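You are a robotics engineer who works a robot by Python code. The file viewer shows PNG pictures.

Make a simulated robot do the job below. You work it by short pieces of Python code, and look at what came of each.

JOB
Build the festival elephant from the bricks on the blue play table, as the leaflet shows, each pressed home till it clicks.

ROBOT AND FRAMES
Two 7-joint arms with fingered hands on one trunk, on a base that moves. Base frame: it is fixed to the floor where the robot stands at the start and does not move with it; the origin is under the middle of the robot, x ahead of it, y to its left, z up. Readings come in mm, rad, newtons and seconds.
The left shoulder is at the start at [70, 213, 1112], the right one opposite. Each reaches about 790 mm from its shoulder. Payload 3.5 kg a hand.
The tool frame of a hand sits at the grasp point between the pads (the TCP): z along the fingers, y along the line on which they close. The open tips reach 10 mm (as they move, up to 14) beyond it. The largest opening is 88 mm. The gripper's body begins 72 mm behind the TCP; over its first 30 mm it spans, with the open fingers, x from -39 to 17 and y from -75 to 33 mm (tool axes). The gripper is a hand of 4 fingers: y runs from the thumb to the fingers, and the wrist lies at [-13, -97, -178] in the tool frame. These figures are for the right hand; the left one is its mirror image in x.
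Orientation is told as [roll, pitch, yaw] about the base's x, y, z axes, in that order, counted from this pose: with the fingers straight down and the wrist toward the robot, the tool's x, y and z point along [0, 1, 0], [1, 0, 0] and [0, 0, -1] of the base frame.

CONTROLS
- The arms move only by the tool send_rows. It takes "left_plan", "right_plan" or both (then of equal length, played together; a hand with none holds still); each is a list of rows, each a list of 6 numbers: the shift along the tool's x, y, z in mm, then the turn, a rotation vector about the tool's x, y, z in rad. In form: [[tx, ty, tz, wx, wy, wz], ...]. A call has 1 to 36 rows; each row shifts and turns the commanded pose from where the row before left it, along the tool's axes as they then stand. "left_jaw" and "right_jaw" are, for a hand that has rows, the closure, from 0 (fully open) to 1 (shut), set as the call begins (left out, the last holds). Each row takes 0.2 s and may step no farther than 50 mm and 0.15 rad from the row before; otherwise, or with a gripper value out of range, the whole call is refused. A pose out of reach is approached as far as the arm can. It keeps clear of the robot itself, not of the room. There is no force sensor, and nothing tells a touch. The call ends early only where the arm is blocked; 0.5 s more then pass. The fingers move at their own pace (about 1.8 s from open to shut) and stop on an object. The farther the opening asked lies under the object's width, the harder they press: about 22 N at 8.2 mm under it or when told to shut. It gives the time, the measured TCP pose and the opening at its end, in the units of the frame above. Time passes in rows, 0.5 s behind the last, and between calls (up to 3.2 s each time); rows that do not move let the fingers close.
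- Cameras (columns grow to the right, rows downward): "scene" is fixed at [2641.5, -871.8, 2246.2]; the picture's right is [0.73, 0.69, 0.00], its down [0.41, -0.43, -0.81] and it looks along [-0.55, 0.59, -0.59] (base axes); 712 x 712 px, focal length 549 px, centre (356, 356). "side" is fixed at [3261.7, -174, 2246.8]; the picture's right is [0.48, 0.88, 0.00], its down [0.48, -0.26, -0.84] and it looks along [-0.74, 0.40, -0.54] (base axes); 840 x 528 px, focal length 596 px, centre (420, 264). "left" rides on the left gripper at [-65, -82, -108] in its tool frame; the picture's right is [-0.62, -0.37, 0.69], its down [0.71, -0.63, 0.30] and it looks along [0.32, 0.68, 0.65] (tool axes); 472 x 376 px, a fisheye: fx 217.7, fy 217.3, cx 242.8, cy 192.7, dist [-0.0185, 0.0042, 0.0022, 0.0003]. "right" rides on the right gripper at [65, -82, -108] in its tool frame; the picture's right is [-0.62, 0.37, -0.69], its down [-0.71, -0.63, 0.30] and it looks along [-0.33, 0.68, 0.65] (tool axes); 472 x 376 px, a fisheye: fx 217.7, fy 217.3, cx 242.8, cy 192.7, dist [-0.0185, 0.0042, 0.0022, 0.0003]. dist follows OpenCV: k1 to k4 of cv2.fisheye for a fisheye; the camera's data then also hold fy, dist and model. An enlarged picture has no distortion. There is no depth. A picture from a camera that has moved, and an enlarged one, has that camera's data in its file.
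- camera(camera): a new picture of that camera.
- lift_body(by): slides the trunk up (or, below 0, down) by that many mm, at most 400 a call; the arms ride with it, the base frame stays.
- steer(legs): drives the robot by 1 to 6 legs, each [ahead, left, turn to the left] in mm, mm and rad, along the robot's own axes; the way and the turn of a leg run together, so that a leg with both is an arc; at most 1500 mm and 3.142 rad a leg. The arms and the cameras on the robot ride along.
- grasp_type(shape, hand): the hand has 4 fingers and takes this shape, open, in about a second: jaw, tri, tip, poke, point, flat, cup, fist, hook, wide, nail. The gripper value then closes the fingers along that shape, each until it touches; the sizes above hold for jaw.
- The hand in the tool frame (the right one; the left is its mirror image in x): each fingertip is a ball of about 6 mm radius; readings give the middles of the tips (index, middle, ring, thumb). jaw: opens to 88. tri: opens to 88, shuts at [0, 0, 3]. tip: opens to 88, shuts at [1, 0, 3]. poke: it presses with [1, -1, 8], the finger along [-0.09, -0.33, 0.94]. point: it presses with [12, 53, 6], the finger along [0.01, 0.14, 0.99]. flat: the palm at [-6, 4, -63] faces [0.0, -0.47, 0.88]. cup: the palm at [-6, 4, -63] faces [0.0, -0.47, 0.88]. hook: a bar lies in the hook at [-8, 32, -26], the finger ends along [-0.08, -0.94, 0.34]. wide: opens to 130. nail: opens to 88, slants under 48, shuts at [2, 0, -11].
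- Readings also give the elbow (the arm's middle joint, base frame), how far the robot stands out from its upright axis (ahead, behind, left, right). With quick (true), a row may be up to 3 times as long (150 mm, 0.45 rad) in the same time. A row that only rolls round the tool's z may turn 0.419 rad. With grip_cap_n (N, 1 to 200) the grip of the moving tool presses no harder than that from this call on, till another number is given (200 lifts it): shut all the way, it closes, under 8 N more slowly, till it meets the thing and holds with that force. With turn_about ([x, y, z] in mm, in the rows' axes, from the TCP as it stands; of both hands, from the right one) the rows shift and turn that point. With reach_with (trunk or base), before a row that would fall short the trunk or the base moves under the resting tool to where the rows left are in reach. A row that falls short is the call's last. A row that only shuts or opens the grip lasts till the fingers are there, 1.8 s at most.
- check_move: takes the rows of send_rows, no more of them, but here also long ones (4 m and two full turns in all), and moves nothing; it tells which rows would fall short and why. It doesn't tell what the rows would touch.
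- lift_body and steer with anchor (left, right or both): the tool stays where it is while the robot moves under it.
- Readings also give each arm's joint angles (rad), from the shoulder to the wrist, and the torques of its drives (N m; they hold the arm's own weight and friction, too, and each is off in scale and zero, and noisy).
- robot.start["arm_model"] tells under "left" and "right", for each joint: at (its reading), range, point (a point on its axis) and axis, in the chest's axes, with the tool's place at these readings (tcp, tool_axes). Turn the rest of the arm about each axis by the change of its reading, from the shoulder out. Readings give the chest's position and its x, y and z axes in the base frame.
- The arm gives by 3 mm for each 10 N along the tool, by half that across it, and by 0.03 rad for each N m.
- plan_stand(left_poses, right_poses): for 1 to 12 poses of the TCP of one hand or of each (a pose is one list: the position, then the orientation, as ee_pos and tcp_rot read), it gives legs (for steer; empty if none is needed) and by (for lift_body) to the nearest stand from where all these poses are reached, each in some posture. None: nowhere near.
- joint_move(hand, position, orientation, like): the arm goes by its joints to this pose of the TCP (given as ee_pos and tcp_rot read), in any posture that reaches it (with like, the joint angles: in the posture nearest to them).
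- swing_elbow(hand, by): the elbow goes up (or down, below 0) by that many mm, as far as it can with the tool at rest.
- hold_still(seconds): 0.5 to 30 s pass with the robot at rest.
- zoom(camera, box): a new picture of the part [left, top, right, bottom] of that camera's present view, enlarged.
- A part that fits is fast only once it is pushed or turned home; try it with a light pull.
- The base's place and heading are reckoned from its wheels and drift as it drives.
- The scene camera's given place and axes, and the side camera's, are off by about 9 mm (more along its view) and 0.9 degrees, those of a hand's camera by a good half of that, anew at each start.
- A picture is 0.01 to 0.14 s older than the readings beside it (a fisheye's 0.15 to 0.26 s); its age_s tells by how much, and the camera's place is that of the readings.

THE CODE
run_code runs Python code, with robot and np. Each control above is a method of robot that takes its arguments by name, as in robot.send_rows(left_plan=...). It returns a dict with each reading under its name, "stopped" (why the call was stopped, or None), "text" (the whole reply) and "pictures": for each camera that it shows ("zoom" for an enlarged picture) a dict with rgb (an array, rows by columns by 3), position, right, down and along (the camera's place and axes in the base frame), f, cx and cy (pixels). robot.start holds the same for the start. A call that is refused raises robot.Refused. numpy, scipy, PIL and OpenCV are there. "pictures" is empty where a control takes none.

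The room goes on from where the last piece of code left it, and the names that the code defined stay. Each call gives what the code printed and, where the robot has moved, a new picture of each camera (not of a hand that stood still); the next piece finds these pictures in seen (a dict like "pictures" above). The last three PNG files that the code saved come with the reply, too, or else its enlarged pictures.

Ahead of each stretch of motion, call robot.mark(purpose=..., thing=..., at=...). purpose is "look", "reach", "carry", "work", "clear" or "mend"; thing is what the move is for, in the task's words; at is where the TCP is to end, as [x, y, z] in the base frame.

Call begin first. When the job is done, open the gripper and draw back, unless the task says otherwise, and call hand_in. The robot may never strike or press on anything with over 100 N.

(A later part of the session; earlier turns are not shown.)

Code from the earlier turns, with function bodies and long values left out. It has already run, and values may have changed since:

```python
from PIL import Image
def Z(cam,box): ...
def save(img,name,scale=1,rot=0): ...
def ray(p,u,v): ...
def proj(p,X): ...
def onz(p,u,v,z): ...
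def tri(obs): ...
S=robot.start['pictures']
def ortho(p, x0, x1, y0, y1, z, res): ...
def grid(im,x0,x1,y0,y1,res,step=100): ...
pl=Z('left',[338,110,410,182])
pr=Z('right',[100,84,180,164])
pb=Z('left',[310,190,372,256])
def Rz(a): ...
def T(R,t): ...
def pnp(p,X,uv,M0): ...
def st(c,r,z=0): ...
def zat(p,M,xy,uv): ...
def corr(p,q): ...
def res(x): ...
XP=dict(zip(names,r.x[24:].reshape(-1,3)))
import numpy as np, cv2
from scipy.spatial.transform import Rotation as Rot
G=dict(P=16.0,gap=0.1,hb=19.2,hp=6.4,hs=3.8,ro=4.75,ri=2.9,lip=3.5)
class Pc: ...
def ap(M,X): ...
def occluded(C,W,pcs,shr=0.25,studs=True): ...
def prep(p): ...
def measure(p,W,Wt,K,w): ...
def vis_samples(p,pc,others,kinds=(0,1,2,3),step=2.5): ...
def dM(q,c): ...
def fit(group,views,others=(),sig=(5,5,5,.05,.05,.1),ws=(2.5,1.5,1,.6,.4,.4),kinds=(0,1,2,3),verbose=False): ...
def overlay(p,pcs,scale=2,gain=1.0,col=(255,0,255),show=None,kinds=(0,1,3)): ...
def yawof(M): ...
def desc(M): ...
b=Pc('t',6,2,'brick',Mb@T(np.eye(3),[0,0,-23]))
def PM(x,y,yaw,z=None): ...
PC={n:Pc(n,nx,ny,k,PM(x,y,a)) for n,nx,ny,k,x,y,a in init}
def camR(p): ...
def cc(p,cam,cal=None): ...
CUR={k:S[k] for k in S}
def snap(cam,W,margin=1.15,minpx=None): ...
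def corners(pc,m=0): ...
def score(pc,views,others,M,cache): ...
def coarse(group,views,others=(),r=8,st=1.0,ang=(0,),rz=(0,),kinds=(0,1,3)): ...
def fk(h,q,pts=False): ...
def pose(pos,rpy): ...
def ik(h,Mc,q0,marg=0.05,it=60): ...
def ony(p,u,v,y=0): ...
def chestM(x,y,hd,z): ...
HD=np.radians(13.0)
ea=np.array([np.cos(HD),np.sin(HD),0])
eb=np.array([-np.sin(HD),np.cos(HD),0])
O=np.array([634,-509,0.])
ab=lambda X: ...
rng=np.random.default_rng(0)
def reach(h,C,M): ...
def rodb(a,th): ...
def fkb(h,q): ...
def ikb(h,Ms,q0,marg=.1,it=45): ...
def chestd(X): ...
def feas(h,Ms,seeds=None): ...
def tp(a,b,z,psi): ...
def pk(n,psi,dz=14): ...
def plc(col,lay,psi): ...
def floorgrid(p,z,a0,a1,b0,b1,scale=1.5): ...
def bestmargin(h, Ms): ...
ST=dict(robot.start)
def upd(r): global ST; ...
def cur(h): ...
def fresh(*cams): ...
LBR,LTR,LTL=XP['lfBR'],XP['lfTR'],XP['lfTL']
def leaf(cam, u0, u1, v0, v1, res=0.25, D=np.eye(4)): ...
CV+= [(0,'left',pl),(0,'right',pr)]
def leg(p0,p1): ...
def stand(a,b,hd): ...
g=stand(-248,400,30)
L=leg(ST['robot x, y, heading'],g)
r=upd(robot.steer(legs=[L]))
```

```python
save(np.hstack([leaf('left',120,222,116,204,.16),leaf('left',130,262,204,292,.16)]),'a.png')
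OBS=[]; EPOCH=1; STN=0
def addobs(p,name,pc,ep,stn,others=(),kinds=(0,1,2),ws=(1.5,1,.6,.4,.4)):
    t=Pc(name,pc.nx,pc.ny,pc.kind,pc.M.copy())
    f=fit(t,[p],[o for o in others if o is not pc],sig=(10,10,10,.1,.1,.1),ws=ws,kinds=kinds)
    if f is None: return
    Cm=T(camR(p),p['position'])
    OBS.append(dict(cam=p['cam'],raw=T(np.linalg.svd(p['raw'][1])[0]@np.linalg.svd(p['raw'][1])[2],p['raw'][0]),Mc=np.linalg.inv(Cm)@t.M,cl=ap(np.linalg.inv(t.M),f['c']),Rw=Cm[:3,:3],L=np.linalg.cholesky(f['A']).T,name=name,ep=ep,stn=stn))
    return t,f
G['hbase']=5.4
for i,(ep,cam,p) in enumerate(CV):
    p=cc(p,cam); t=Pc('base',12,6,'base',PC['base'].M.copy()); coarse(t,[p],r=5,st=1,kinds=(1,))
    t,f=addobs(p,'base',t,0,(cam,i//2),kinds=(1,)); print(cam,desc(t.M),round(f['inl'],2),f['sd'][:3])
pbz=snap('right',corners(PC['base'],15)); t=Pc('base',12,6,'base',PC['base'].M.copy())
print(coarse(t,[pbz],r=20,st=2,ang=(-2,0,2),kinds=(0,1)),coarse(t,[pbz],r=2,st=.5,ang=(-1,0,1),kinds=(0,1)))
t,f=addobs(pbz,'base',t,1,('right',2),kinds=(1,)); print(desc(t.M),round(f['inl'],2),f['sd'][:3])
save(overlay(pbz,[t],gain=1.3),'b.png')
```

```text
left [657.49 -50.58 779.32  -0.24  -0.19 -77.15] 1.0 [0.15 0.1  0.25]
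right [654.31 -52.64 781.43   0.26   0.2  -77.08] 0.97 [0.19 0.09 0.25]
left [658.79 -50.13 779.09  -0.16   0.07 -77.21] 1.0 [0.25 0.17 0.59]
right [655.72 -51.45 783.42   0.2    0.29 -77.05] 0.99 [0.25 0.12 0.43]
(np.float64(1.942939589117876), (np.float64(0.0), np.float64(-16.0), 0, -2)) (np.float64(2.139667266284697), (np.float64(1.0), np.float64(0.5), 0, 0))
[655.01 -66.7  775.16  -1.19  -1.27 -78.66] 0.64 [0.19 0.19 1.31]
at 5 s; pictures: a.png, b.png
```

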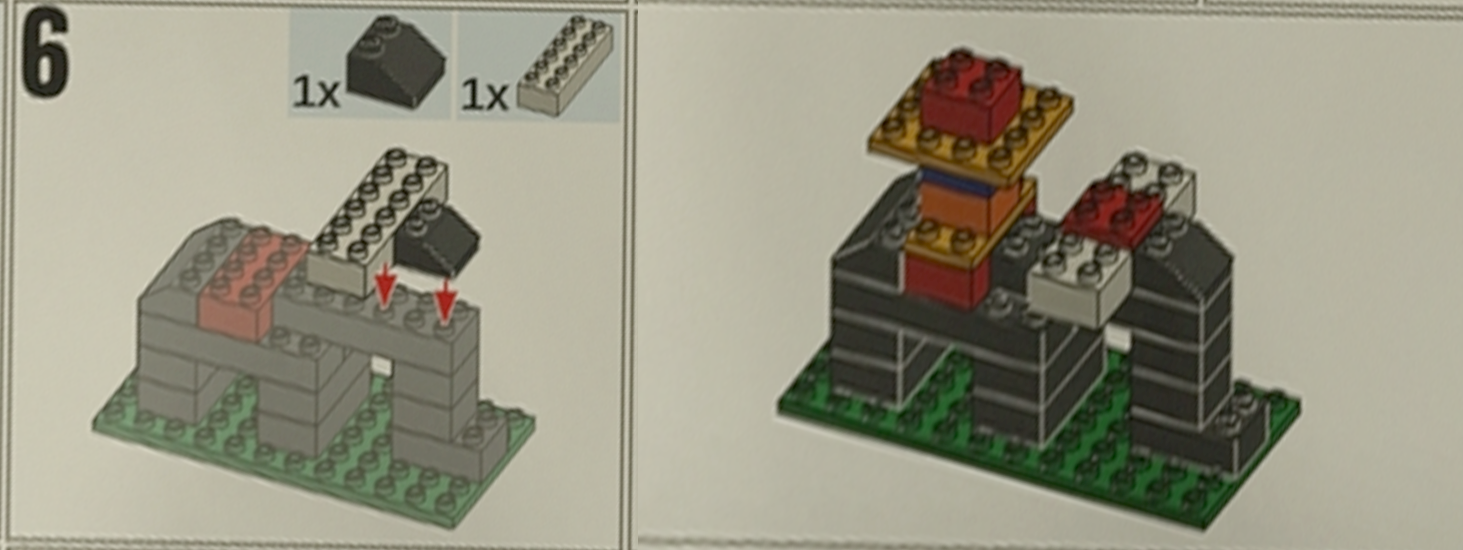

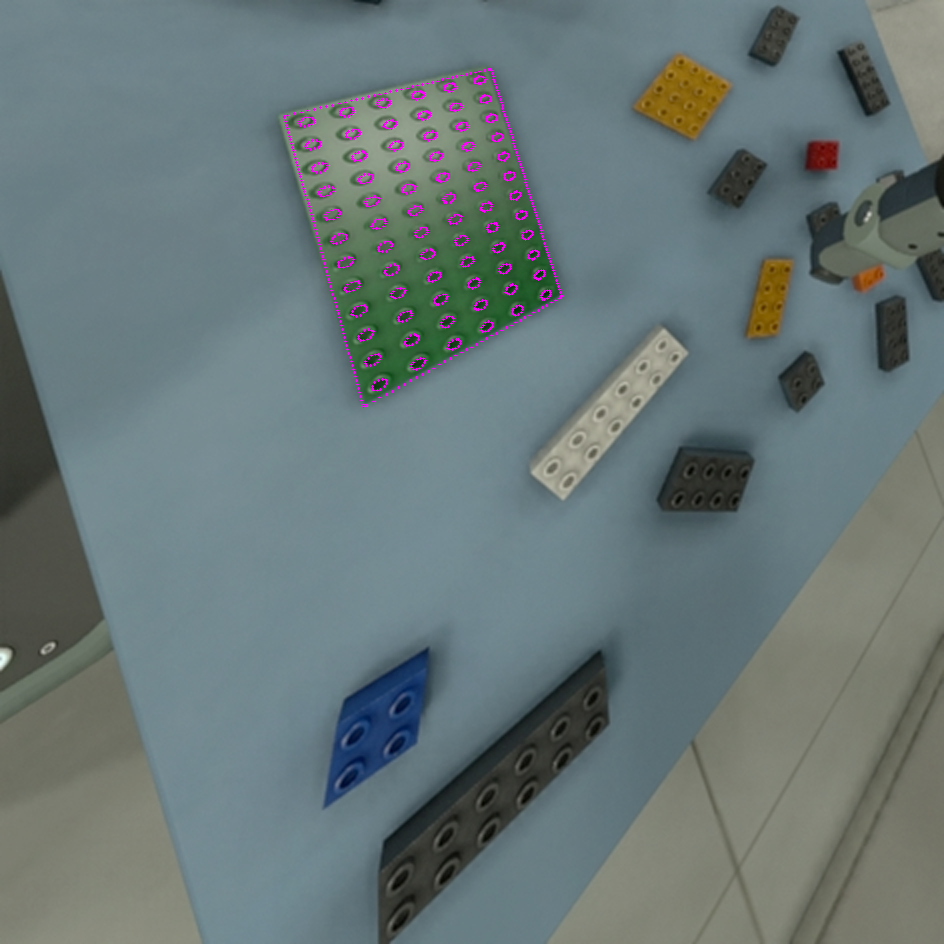

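```python
def pinwin(p,box):
    l,t,r,b=box; pts=[(u,v) for u in(l,(l+r)/2,r) for v in(t,(t+b)/2,b)]
    d=np.array([ray(p,u,v) for u,v in pts])@camR(p); z=np.maximum(d[:,2],.2); xy=d[:,:2]/z[:,None]
    lo,hi=xy.min(0),xy.max(0); return (lo+hi)/2,(hi-lo).max()/2
def snap(cam,W,margin=1.1,minpx=None):
    p=cc(CUR[cam],cam); W=np.atleast_2d(W); H,Wd=p['rgb'].shape[:2]
    d=(W-p['position'])@camR(p); xy=d[:,:2]/np.maximum(d[:,2:],1); lo,hi=xy.min(0),xy.max(0); c=(lo+hi)/2; r=max((hi-lo).max()/2*margin,Wd/p['f']/12 if minpx is None else minpx/p['f']/2)
    if p.get('model')=='fisheye':
        uv=proj(p,p['position']+camR(p)@np.r_[c,1]*100); rr=r*p['f']/(1+c@c)
        for _ in range(12):
            c1,r1=pinwin(p,[uv[0]-rr,uv[1]-rr,uv[0]+rr,uv[1]+rr]); rr*=(r/r1)**.7
            uv=uv+.7*(proj(p,p['position']+camR(p)@np.r_[c,1]*100)-proj(p,p['position']+camR(p)@np.r_[c1,1]*100))
    else: uv=np.array([p['cx'],p['cy']])+c*p['f']; rr=r*p['f']
    box=[max(0,uv[0]-rr),max(0,uv[1]-rr),min(Wd,uv[0]+rr),min(H,uv[1]+rr)]
    return cc(Z(cam,[int(round(b)) for b in box]),cam)
def planar(M): return T(Rz(np.radians(yawof(M))),M[:3,3])
MAP0={n:pc.M.copy() for n,pc in PC.items()}
D=PM(655,-66.7,-78.66)@np.linalg.inv(PM(655.5,-50.9,-77.15))
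for pc in PC.values(): pc.M=D@planar(pc.M)
OBS.pop()
for cam,ns in(('right',['base','white','y44','D24','L26','F26']),('left',['L26','s24'])):
    for n in ns:
        p=snap(cam,corners(PC[n],8)); t=Pc(n,PC[n].nx,PC[n].ny,PC[n].kind,PC[n].M.copy())
        c=coarse(t,[p],r=9,st=1,ang=(0,)); t,f=addobs(p,n,t,1,(cam,2),kinds=(0,1,3) if n!='base' else (0,1))
        print(cam,n,p['f'],c[1][:2],desc(t.M),round(f['inl'],2),f['sd'][:3])
```

```text
right base 499.7 (np.float64(1.0), np.float64(-3.0)) [655.66 -70.09 775.85  -2.76   0.07 -78.53] 0.6 [0.1  0.13 0.68]
right white 870.6 (np.float64(1.0), np.float64(3.0)) [ 750.14 -239.71  777.5    -0.52   -0.62   30.6 ] 0.94 [0.08 0.19 0.55]
right y44 1321.3 (np.float64(-1.0), np.float64(4.0)) [819.45  -9.91 779.01   0.66  -0.94  49.73] 0.94 [0.19 0.07 0.69]
right D24 1295.1 (np.float64(-2.0), np.float64(4.0)) [ 917.59   43.5   776.61    0.06    0.34 -123.21] 0.98 [0.55 0.23 1.2 ]
right L26 590.5 (np.float64(5.0), np.float64(-2.0)) [600.42 118.41 779.28   0.74   0.38 -19.68] 0.9 [0.44 0.83 2.39]
right F26 1303.8 (np.float64(-1.0), np.float64(6.0)) [1030.36  -24.23  777.06    0.95    0.47  -73.36] 0.86 [0.67 0.1  0.99]
left L26 877.4 (np.float64(-7.0), np.float64(6.0)) [588.67 126.19 775.26   0.57  -2.63 -19.55] 0.72 [0.06 0.1  0.68]
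left s24 1297.3 (np.float64(-5.0), np.float64(3.0)) [504.6  296.87 774.13  -0.55  -1.34 170.47] 0.78 [0.17 0.23 1.07]
at 5 s; pictures: 051_zoom.png, 052_zoom.png, 053_zoom.png
```

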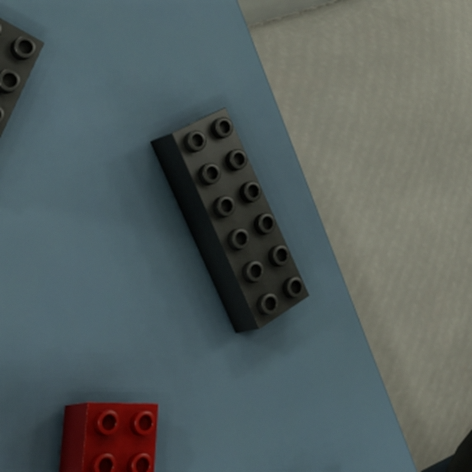

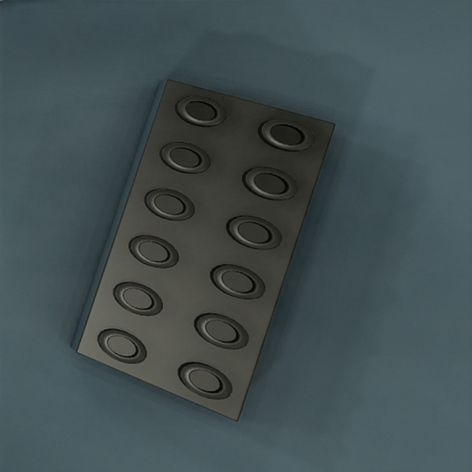

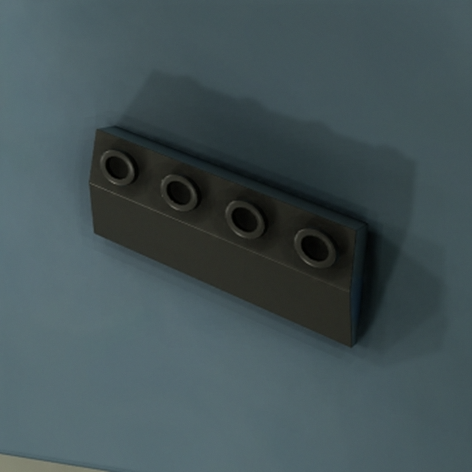

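```python
from scipy.spatial.transform import Slerp
def interp(Ma,Mb,t):
    rv=Rot.from_matrix(Ma[:3,:3].T@Mb[:3,:3]).as_rotvec()
    return T(Ma[:3,:3]@Rot.from_rotvec(rv*t).as_matrix(),Ma[:3,3]+(Mb[:3,3]-Ma[:3,3])*t)
def bez(Ms,t):
    while len(Ms)>1: Ms=[interp(a,b,t) for a,b in zip(Ms[:-1],Ms[1:])]
    return Ms[0]
def dense(Ms,blend=.5):
    out=[Ms[0]]; 
    for i in range(1,len(Ms)-1):
        a=interp(Ms[i],Ms[i-1],blend if i>1 else min(.9,2*blend));b=interp(Ms[i],Ms[i+1],blend if i<len(Ms)-2 else min(.9,2*blend))
        s=out[-1]; out+=[interp(s,a,t) for t in np.linspace(0,1,12)[1:]]
        out+=[bez([a,Ms[i],b],t) for t in np.linspace(0,1,24)[1:]]
    s=out[-1]; out+=[interp(s,Ms[-1],t) for t in np.linspace(0,1,24)[1:]]
    return out
def path(Ms,v=38,w=.17,n=None,ease=True,blend=.5):
    Dn=dense(Ms,blend); c=[0]
    for a,b in zip(Dn[:-1],Dn[1:]):
        rv=Rot.from_matrix(a[:3,:3].T@b[:3,:3]).as_rotvec()
        c.append(c[-1]+max(np.linalg.norm(b[:3,3]-a[:3,3])/v,np.linalg.norm(rv)/min(w,.14))+1e-9)
    c=np.array(c); n0=max(1,int(np.ceil(c[-1]+(2 if ease and c[-1]>1 else 0)-1e-6))); n=max(n or 0,n0)
    sp=np.ones(n)
    if ease and n>=4: sp[0]=.35;sp[1]=.75;sp[-1]=.3;sp[-2]=.7
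    s=np.cumsum(sp)/sp.sum()*c[-1]; out=[]
    for x in s:
        i=min(np.searchsorted(c,x-1e-9),len(c)-1); i=max(i,1); out.append(interp(Dn[i-1],Dn[i],(x-c[i-1])/(c[i]-c[i-1])))
    return out
def rows(M0,Ms):
    out=[]
    for M in Ms:
        d=np.linalg.inv(M0)@M; out.append([*map(float,d[:3,3]),*map(float,Rot.from_matrix(d[:3,:3]).as_rotvec())]); M0=M
    return out
CMD={h:cur(h) for h in('left','right')}
def perr(Ma,Mb): return np.r_[Ma[:3,3]-Mb[:3,3],np.degrees(Rot.from_matrix(Ma[:3,:3]@Mb[:3,:3].T).as_rotvec())]
def send(plans,jaw={},check=False,quiet=False,**kw):
    global STN
    n=max(len(p) for p in plans.values()); a={}
    for h,p in plans.items():
        p=list(p)+[p[-1]]*(n-len(p)); a[h+'_plan']=rows(CMD[h],p)
    if check: return robot.check_move(**a)['text']
    for h in jaw: a[h+'_jaw']=float(jaw[h])
    r=upd(robot.send_rows(**a,**kw)); STN+=1
    for h,p in plans.items():
        CMD[h]=p[-1]
        if not quiet: print(h,n,'rows; err',perr(cur(h),CMD[h]),'w',ST[h+'_width'],'q',np.array(ST[h+'_joint angles']),'chest z',ST['chest position'][2])
    return r
def up(M,dz): return T(M[:3,:3],M[:3,3]+[0,0,dz])
def TB():
    # table frame in the present base frame
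    return PC['base'].M@np.linalg.inv(planar(MAP0['base']))
def tpn(a,b,z,psi): return TB()@tp(a,b,z,psi)
def grasp(pc,psi,dz,off=(0,0)):
    """TCP pose on piece; psi = wanted closing direction (deg, table frame), snapped to the piece's axes"""
    y0=yawof(pc.M); want=psi+yawof(TB())+13; k=round((want-y0)/90); M=pose(pc.M[:3,3]+[0,0,dz],[0,0,np.radians(y0+90*k)])
    return M@T(np.eye(3),[off[0],off[1],0])
PC['C24'].M[:3,3]+=[-1,3,0]
gR=up(grasp(PC['C24'],42,13),55); gL=tpn(35,690,870,-40)
pR=path([CMD['right'],up(gR,90),gR]); pL=path([CMD['left'],gL],n=len(pR)); pR=path([CMD['right'],up(gR,90),gR],n=len(pL))
print(send({'left':pL,'right':pR},check=True))
robot.mark(purpose='reach',thing='dark grey 2x4 brick (step 2)',at=[float(x) for x in up(gR,-55)[:3,3]])
r=upd(robot.grasp_type(shape='tri',hand='right')); print(r['right_fingertips'],r['right_width'])
r=send({'left':pL,'right':pR},jaw={'right':.36}); print(r['text'])
```

```text
every row is in reach
left fingertips at the last pose, as now bent (base frame): [[558.0, 131.0, 869.0], [565.0, 143.0, 868.0], [572.0, 155.0, 871.0], [473.0, 182.0, 870.0]]
right fingertips at the last pose, as now bent (base frame): [[828.0, -289.0, 845.0], [840.0, -297.0, 844.0], [851.0, -305.0, 847.0], [773.0, -372.0, 846.0]]
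[[6.9, 48.9, 2.1], [-7.1, 50.6, 3.1], [-21.9, -5.9, -42.2], [-0.8, -50.3, 0.8]] 86.4
left 14 rows; err [-0.49 -1.07  0.6  -0.05  0.16 -0.02] w 87.6 q [ 1.9   0.47  0.3   2.07 -0.21  0.16 -1.61] chest z 1248.5
right 14 rows; err [-0.21 -0.72  2.72  0.06  0.17 -0.06] w 58.4 q [ 2.15  2.35  0.78  1.97  0.83  0.15 -2.22] chest z 1248.5
t: 10.1
left_ee_pos: [517.8, 158.0, 870.6]
left_tcp_rot: [-0.002, 0.002, -0.498]
left_width: 87.6
left_shape: jaw
left_fingertips: [[-4.6, 49.3, 2.4], [9.5, 49.7, 2.6], [22.1, 50.4, 0.2], [0.3, -49.7, 0.6]]
left_joint angles: [1.901, 0.473, 0.304, 2.068, -0.211, 0.162, -1.611]
left_joint torques: [10.03, -0.82, 5.18, 0.61, -0.8, -0.08, -0.02]
left_elbow: [326.4, 299.2, 1307.1]
right_ee_pos: [803.6, -331.8, 849.2]
right_tcp_rot: [0.003, 0.001, 0.93]
right_width: 58.4
right_shape: tri
right_fingertips: [[6.6, 34.0, 3.8], [-6.6, 34.1, 2.7], [-20.5, -6.1, -46.1], [0.0, -34.8, 2.7]]
right_joint angles: [2.15, 2.349, 0.78, 1.972, 0.829, 0.147, -2.224]
right_joint torques: [-1.64, -6.07, 5.4, 2.74, -0.62, -0.28, 0.04]
right_elbow: [535.1, -555.2, 1125.6]
left joints allow a turn about the tool's z of: [2.094, -0.873]
right joints allow a turn about the tool's z of: [1.222, -1.047]
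trunk travel left (down, up): [-813.0, 27.0]
robot x, y, heading: [301.4, -175.3, 0.728]
stands out: [430.0, 265.0, 408.0, 559.0]
chest position: [305.1, -171.9, 1248.5]
chest axes: [[0.7472, 0.6646, -0.0017], [-0.6646, 0.7472, 0.001], [0.0019, 0.0004, 1.0]]
at 10 s; pictures: scene, right, left, side
```

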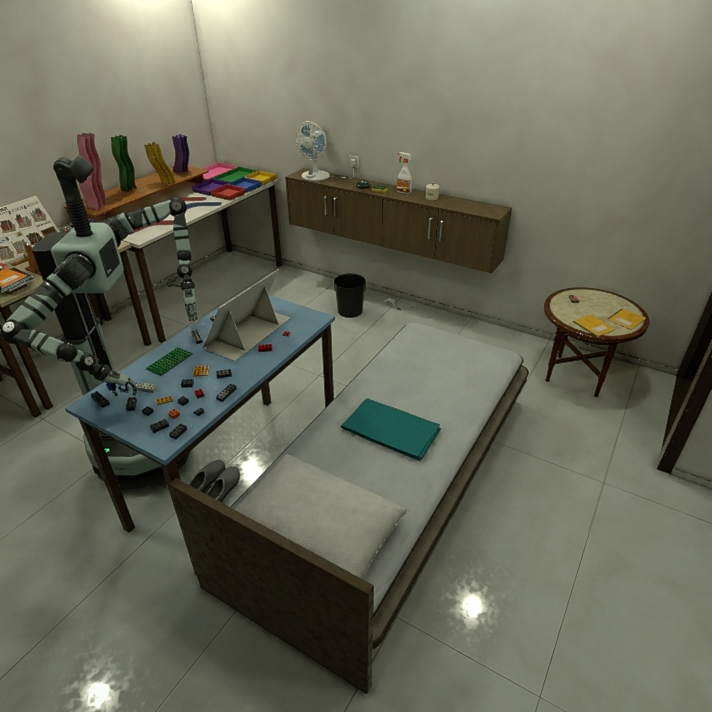

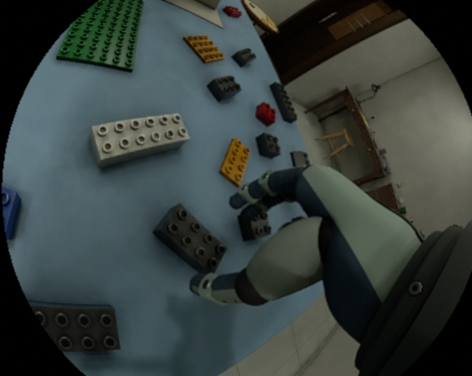

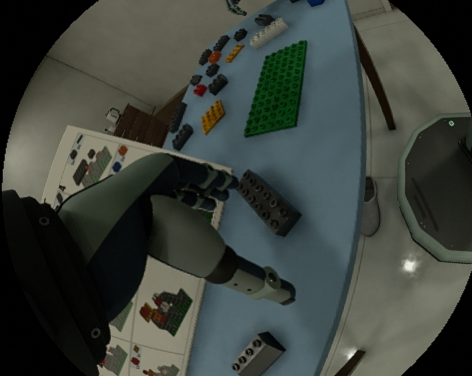

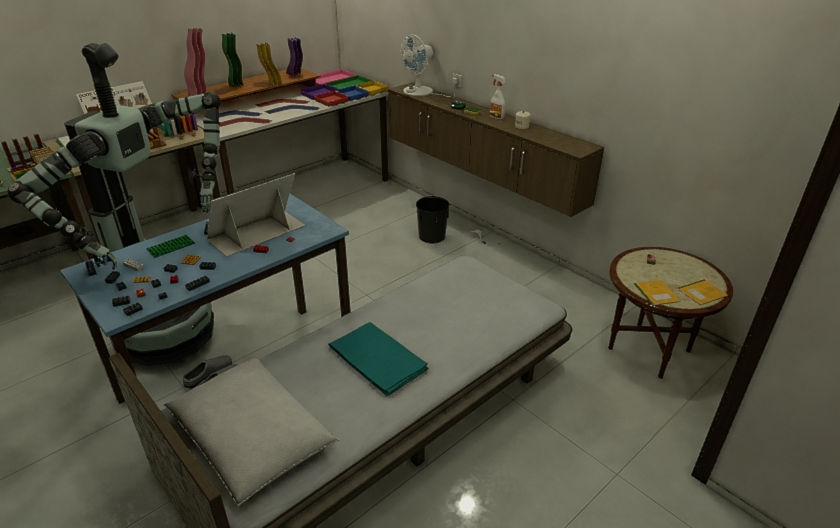

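```python
def fresh(*cams):
    for c in cams:
        r=robot.camera(camera=c); CUR[c]=r['pictures'][c]
    return r
def tiny(): Image.new('RGB',(8,8)).save('t.png')
r=fresh('left','right'); print(r.keys()); print(r['text'])
def camM(p): 
    raw=p.get('raw') or (p['position'],camR(p)); U,_,Vt=np.linalg.svd(raw[1]); return T(U@Vt,raw[0])
MNT={h:np.linalg.inv(pose(robot.start[h+'_ee_pos'],robot.start[h+'_tcp_rot']))@camM(S[h]) for h in('left','right')}
for h in MNT: print(MNT[h], perr(camM(CUR[h])@np.linalg.inv(MNT[h]),CMD[h]))
def look(cam,n,r=6,kinds=(0,1,3),ang=(0,),rec=True,m=8,st=1):
    pc=PC[n]; p=snap(cam,corners(pc,m)); t=Pc(n,pc.nx,pc.ny,pc.kind,pc.M.copy()); oth=[o for o in PC.values() if o is not pc]
    if r: coarse(t,[p],oth,r=r,st=st,ang=ang)
    t,f=addobs(p,n,t,EPOCH,(cam,STN+10),oth,kinds=kinds)
    if not rec or f['inl']<.7: OBS.pop()
    print(cam,n,'f',p['f'],desc(t.M),'inl',round(f['inl'],2),'sd',f['sd'][:3]); return t,p
out=[]
for cam,ns in(('right',['C24','white','y24','d23','y44','base']),('left',['base','L26','s24','y44','white'])):
    for n in ns:
        t,p=look(cam,n,kinds=(0,1) if n=='base' else (0,1,3)); out.append(overlay(p,[t],1,1.5))
save(overlay(snap('right',corners(PC['C24'],8)),[],2,1.6),'a.png')
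save(np.vstack([np.hstack(out[0:3]),np.hstack(out[5:8])]),'b.png')
```

```text
dict_keys(['stopped', 'text', 'taken', 'pictures'])
taken
[[  -0.62    0.71    0.32  -64.87]
 [  -0.37   -0.63    0.68  -81.96]
 [   0.69    0.31    0.65 -109.32]
 [   0.      0.      0.      1.  ]] [-0.55  0.27  2.61 -0.01  0.15 -0.12]
[[  -0.62   -0.71   -0.33   66.1 ]
 [   0.37   -0.63    0.68  -84.17]
 [  -0.69    0.3     0.65 -109.  ]
 [   0.      0.      0.      1.  ]] [1.48 1.54 0.06 0.02 0.2  0.2 ]
right C24 f 824.8 [ 808.39 -330.09  779.25    0.26   -0.06  -36.34] inl 0.82 sd [0.16 0.07 0.28]
right white f 530.9 [ 750.96 -239.54  779.62   -0.63   -0.31   30.25] inl 0.84 sd [0.1  0.27 0.37]
right y24 f 1308.1 [ 880.33 -221.76  778.06   -0.79    1.18 -112.87] inl 0.75 sd [0.48 0.39 0.49]
right d23 f 1288.7 [ 860.77 -100.18  779.18    0.17    1.41 -135.42] inl 0.65 sd [0.38 0.68 0.44]
right y44 f 1288.7 [818.86 -16.18 779.     0.17   0.15  49.85] inl 0.67 sd [0.45 1.19 0.6 ]
right base f 273.3 [654.14 -66.75 778.3   -0.15   0.65 -78.04] inl 0.67 sd [0.14 0.64 0.39]
left base f 597.2 [657.15 -67.96 777.88  -0.2    0.43 -77.98] inl 0.66 sd [0.54 0.52 0.46]
left L26 f 1077.8 [601.79 126.25 775.95   0.31  -0.92 -20.12] inl 0.59 sd [1.12 0.18 1.07]
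left s24 f 807.0 [507.12 291.2  774.92  -1.45  -1.97 171.12] inl 0.75 sd [0.35 0.53 0.61]
left y44 f 1297.3 [827.38  -9.51 777.17   0.28   0.62  48.93] inl 0.71 sd [2.03 0.76 0.96]
left white f 1132.3 [ 750.8  -235.61  779.57    0.07   -0.19   30.79] inl 0.54 sd [2.09 2.33 1.07]
at 10 s; pictures: a.png, b.png
```

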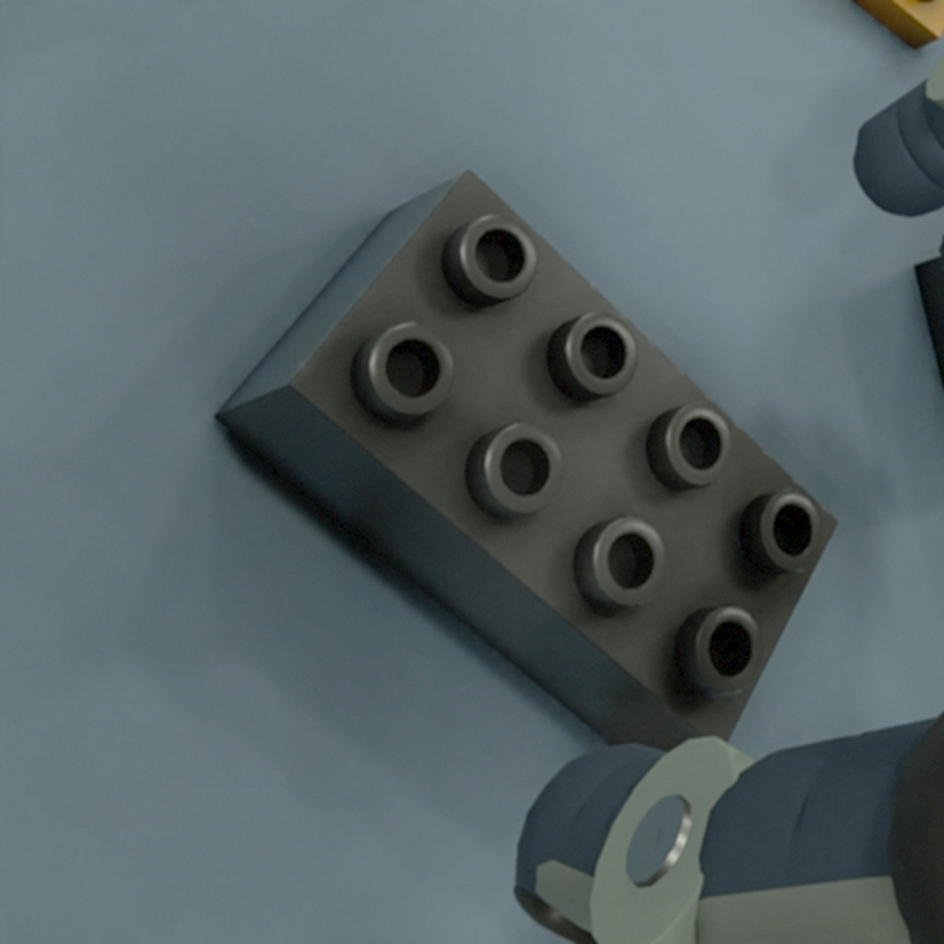

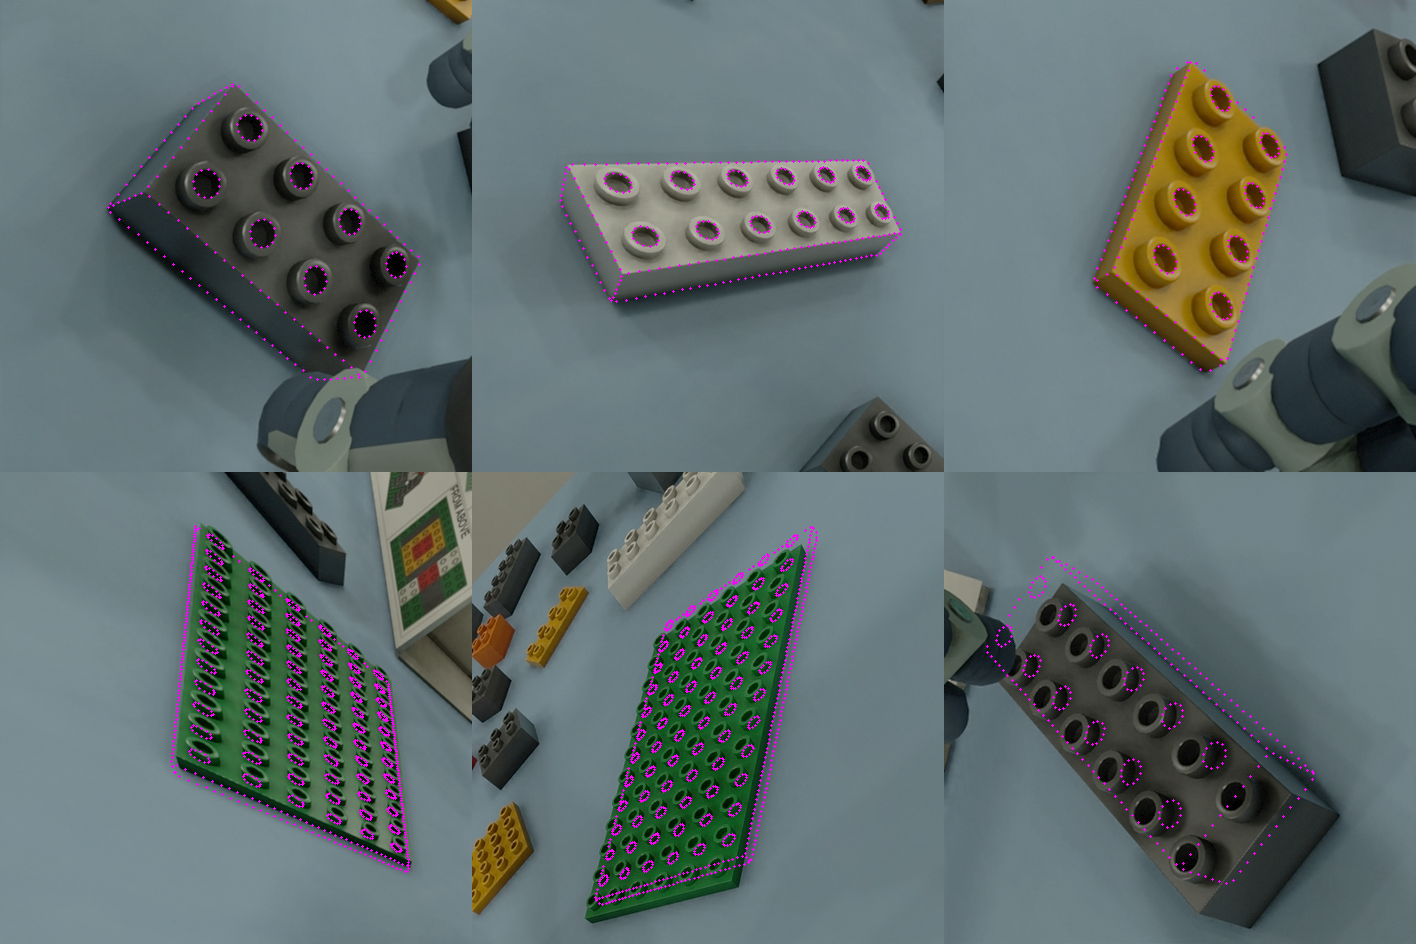

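```python
def coarse2(group,p,others=(),r=12,st=.8,depth=(0,),ang=(0,),kinds=(0,1,3)):
    if not isinstance(group,(list,tuple)): group=[group]
    allp=list(group)+[o for o in others if o not in group]; I=prep(p)
    if 'gx' not in p: p['gx']=np.gradient(I,axis=2);p['gy']=np.gradient(I,axis=1)
    Ws=[];Ts=[];Ks=[]
    for pc in group:
        X,Tn,K=vis_samples(p,pc,allp,kinds); Ws.append(ap(pc.M,X));Ts.append(Tn@pc.M[:3,:3].T);Ks.append(K)
    W=np.vstack(Ws);Tn=np.vstack(Ts);K=np.concatenate(Ks); c=W.mean(0)
    if len(W)>500: i=rng.choice(len(W),500,replace=False);W,Tn,K=W[i],Tn[i],K[i]
    e3=c-p['position'];e3/=np.linalg.norm(e3);e1=np.cross(e3,[0,0,1.]);e1/=np.linalg.norm(e1);e2=np.cross(e3,e1)
    g=np.arange(-r,r+.01,st); A,B=[x.ravel() for x in np.meshgrid(g,g)]; best=(-9,None); H,Wd=I.shape[1:]
    for a in ang:
      R=Rz(np.radians(a)); W1=(W-c)@R.T+c; T1=Tn@R.T
      t=proj(p,W1+.2*T1)-proj(p,W1);t/=np.linalg.norm(t,axis=1)[:,None]+1e-9
      for d in depth:
        sh=A[:,None]*e1+B[:,None]*e2+d*e3; uv=proj(p,W1[None]+sh[:,None]); u=np.floor(uv[...,0]).astype(int);v=np.floor(uv[...,1]).astype(int)
        ok=(u>=0)&(v>=0)&(u<Wd)&(v<H);u=np.clip(u,0,Wd-1);v=np.clip(v,0,H-1)
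        gg=-t[:,1]*p['gx'][:,v,u]+t[:,0]*p['gy'][:,v,u]; m=np.sqrt(np.linalg.norm(gg,axis=0)); m=np.where((K==1)&(gg.sum(0)<0),-.5*m,m)
        s=(m*ok).mean(1); j=s.argmax()
        if s[j]>best[0]: best=(s[j],dM(np.r_[sh[j],0,0,np.radians(a)],c),np.r_[sh[j],a])
    for pc in group: pc.M=best[1]@pc.M
    return best[0],best[2]
def look(cam,n,r=6,kinds=(0,1,3),ang=(0,),depth=(-4,0,4),rec=True,m=8,st=.6,p=None):
    pc=PC[n]; p=p or snap(cam,corners(pc,m)); t=Pc(n,pc.nx,pc.ny,pc.kind,pc.M.copy()); oth=[o for o in PC.values() if o is not pc]
    if r: coarse2(t,p,oth,r=r,st=st,ang=ang,depth=depth)
    t,f=addobs(p,n,t,EPOCH,(cam,STN+10),oth,kinds=kinds,ws=(1.5,1,.7,.5,.4,.4))
    if not rec or f['inl']<.72: OBS.pop()
    print(cam,n,'f',p['f'],desc(t.M),'inl',round(f['inl'],2),'sd',f['sd'][:3]); return t,p
OBS[:]=[o for o in OBS if o['stn'][1]<10 and not(o['ep']==1 and o['name'] in('base',))]
out=[]
for cam,ns in(('right',['C24','white','y24','d23','y44','base']),('left',['base','L26','s24','y44','white'])):
    for n in ns:
        t,p=look(cam,n,r=14 if cam=='left' else 5,depth=(-10,-5,0,5,10),ang=(-1,0,1),kinds=(0,1) if n=='base' else (0,1,3),m=14); out.append(overlay(p,[t],1,1.5))
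save(np.vstack([np.hstack([out[0],out[3],out[5]]),np.hstack(out[6:9])]),'b.png')
```

```text
right C24 f 705.3 [ 808.47 -329.99  779.12    0.35   -0.04  -36.31] inl 0.81 sd [0.17 0.07 0.29]
right white f 462.0 [ 750.95 -239.53  779.7    -0.56   -0.33   30.23] inl 0.86 sd [0.1  0.28 0.39]
right y24 f 1117.8 [ 880.45 -221.51  777.81   -0.8     1.05 -112.96] inl 0.77 sd [0.47 0.39 0.49]
right d23 f 1312.5 [ 862.17  -97.55  777.63   -0.05    0.59 -134.81] inl 0.76 sd [0.58 0.94 0.56]
right y44 f 1111.4 [820.66 -10.37 781.12   0.24  -0.22  49.56] inl 0.9 sd [0.21 0.61 0.3 ]
right base f 269.8 [655.4  -65.13 781.8   -0.16   0.38 -78.21] inl 0.74 sd [0.1  0.39 0.23]
left base f 556.9 [656.72 -54.65 780.96  -0.08   0.07 -78.22] inl 0.93 sd [0.3  0.25 0.24]
left L26 f 938.4 [590.05 133.22 779.08  -0.01   0.03 -19.96] inl 0.81 sd [0.33 0.05 0.36]
left s24 f 730.2 [507.93 302.54 779.39  -0.11  -0.04 170.67] inl 0.83 sd [0.22 0.35 0.42]
left y44 f 1297.3 [822.43  -0.97 778.88   0.08   0.1   49.47] inl 0.92 sd [0.98 0.38 0.47]
left white f 1014.9 [ 753.1  -230.58  778.43    0.79    0.11   30.3 ] inl 0.93 sd [0.63 0.74 0.36]
at 10 s; pictures: b.png
```

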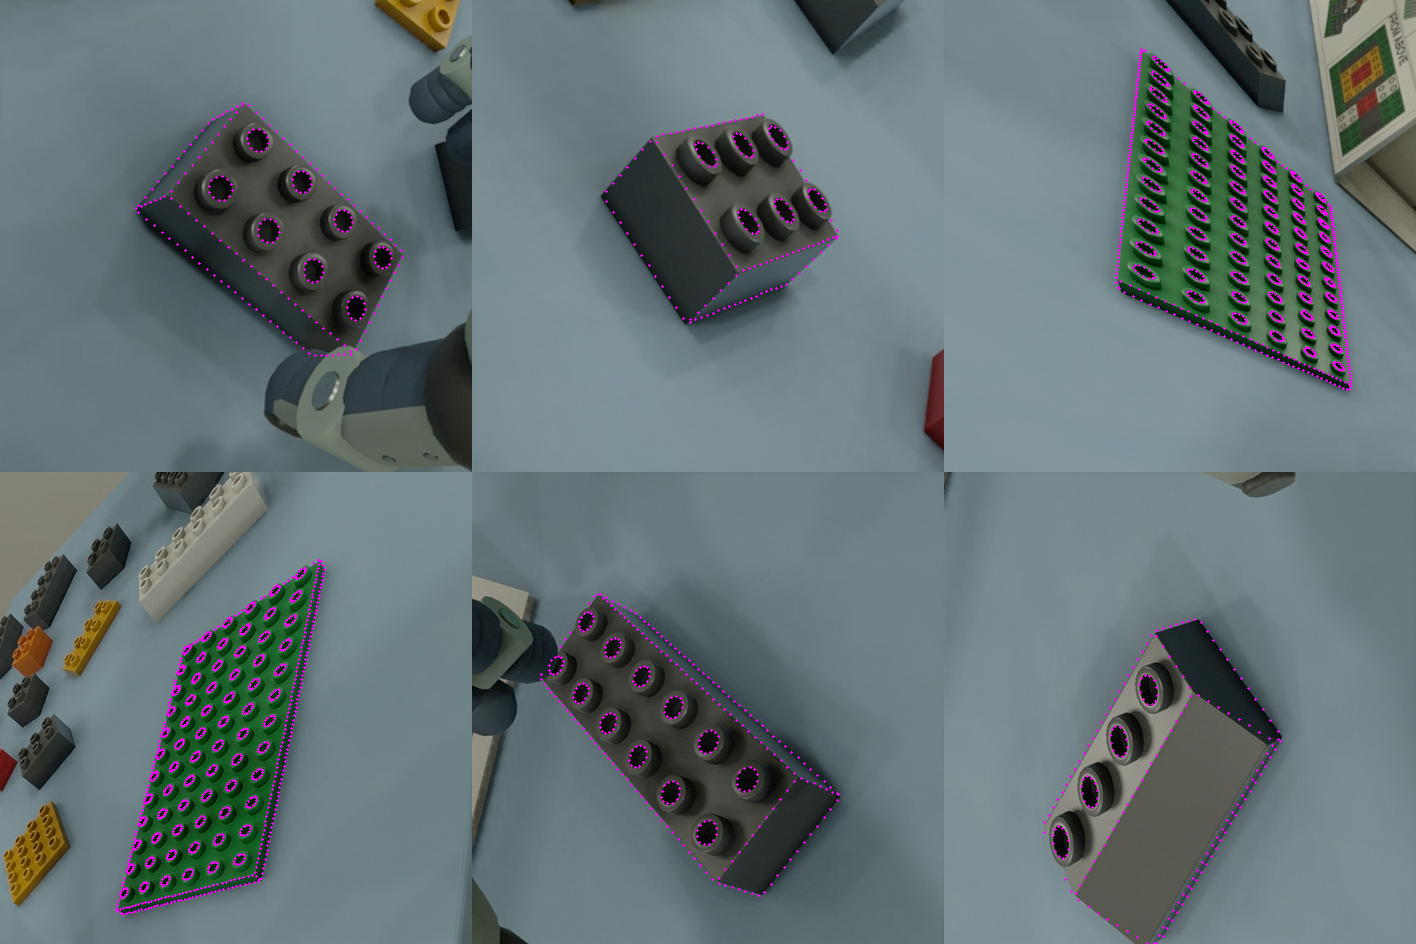

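```python
def geomfit(items,keys,w=.5,iters=4):
    for it in range(iters):
        rowsJ=[];R_=[];Wt=[]
        for k,(pc,p) in enumerate(items):
            X,Tn,K=pc.samples(); W=ap(pc.M,X); v=~occluded(p['position'],W,[pc])&(K!=2)
            sc_=np.linalg.norm(proj(p,W[:1]+p['right'])-proj(p,W[:1]))
            m,n,ok,b=measure(p,W[v],Tn[v]@pc.M[:3,:3].T,K[v],max(2,w*sc_*(2 if it<1 else 1)))
            f=lambda W_:((proj(p,W_[v])-m)*n).sum(1)[ok]
            r=f(W); J=np.zeros((len(r),len(keys)+6*len(items))); c=pc.M[:3,3]
            for j,key in enumerate(keys):
                G[key]+=1e-4; X2=pc.samples()[0]; G[key]-=1e-4
                if len(X2)==len(X): J[:,j]=(f(ap(pc.M,X2))-r)/1e-4
            for j in range(6): J[:,len(keys)+6*k+j]=(f(ap(dM(np.eye(6)[j]*1e-4,c),W))-r)/1e-4
            rowsJ.append(J);R_.append(r);Wt.append(np.minimum(b[ok],15)/15)
        J=np.vstack(rowsJ);r=np.concatenate(R_);wt=np.concatenate(Wt);x=np.zeros(J.shape[1])
        for _ in range(8):
            ww=wt/(1+((r+J@x)/.6)**2)**2; A=J.T@(J*ww[:,None])+np.eye(len(x))*1e-2; x=-np.linalg.solve(A,J.T@(ww*r))
        for j,key in enumerate(keys): G[key]+=x[j]
        for k,(pc,p) in enumerate(items): pc.M=dM(x[len(keys)+6*k:][:6],pc.M[:3,3])@pc.M
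    print({k:(round(G[k],2),round(float(s),2)) for k,s in zip(keys,np.sqrt(np.diag(np.linalg.inv(A))))})
items=[]
for cam,ns in(('right',['C24','white','y24','d23','y44']),('left',['base','L26','s24','y44'])):
    for n in ns:
        t,p=look(cam,n,r=14 if cam=='left' else 5,depth=(-10,-5,0,5,10),m=14 if cam=='left' else 4,rec=False); items.append((t,p))
items.append((b,pb)) if isinstance(b,Pc) else None
G['lip']=1.5
geomfit(items,['gap','hb','hp','hs','ri','lip','hbase'])
t=items[7][0]; p=snap('left',corners(t,0)); save(overlay(p,[t],2,2.2),'a.png')
t=items[0][0]; p=snap('right',corners(t,0)); save(overlay(p,[t],2,2.2),'b.png')
```

```text
right C24 f 932.8 [ 808.38 -330.08  779.22    0.26   -0.07  -36.32] inl 0.82 sd [0.17 0.07 0.29]
right white f 578.7 [ 750.61 -239.2   779.8     0.51   -0.18   30.36] inl 0.8 sd [0.09 0.23 0.32]
right y24 f 1290.8 [ 880.16 -221.85  778.21   -0.87    1.02 -112.96] inl 0.78 sd [0.45 0.37 0.46]
right d23 f 1308.1 [ 860.55 -100.03  779.2    -0.13    0.46 -134.63] inl 0.74 sd [0.49 0.79 0.49]
right y44 f 1316.9 [820.72 -10.21 781.05   0.21  -0.27  49.56] inl 0.9 sd [0.19 0.55 0.27]
left base f 556.9 [656.37 -54.36 781.21  -0.1    0.11 -78.19] inl 0.94 sd [0.28 0.23 0.23]
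left L26 f 938.4 [590.06 133.22 779.07  -0.     0.03 -19.96] inl 0.82 sd [0.33 0.05 0.35]
left s24 f 730.2 [507.93 302.53 779.4   -0.11  -0.03 170.67] inl 0.83 sd [0.22 0.36 0.43]
left y44 f 1297.3 [822.63  -1.03 778.79   0.05   0.11  49.41] inl 0.9 sd [0.98 0.38 0.47]
{'gap': (np.float64(0.27), 0.02), 'hb': (np.float64(18.8), 0.09), 'hp': (np.float64(6.05), 0.04), 'hs': (np.float64(4.31), 0.03), 'ri': (np.float64(2.86), 0.01), 'lip': (np.float64(-0.01), 0.22), 'hbase': (np.float64(5.86), 0.1)}
at 10 s; pictures: a.png, b.png
```

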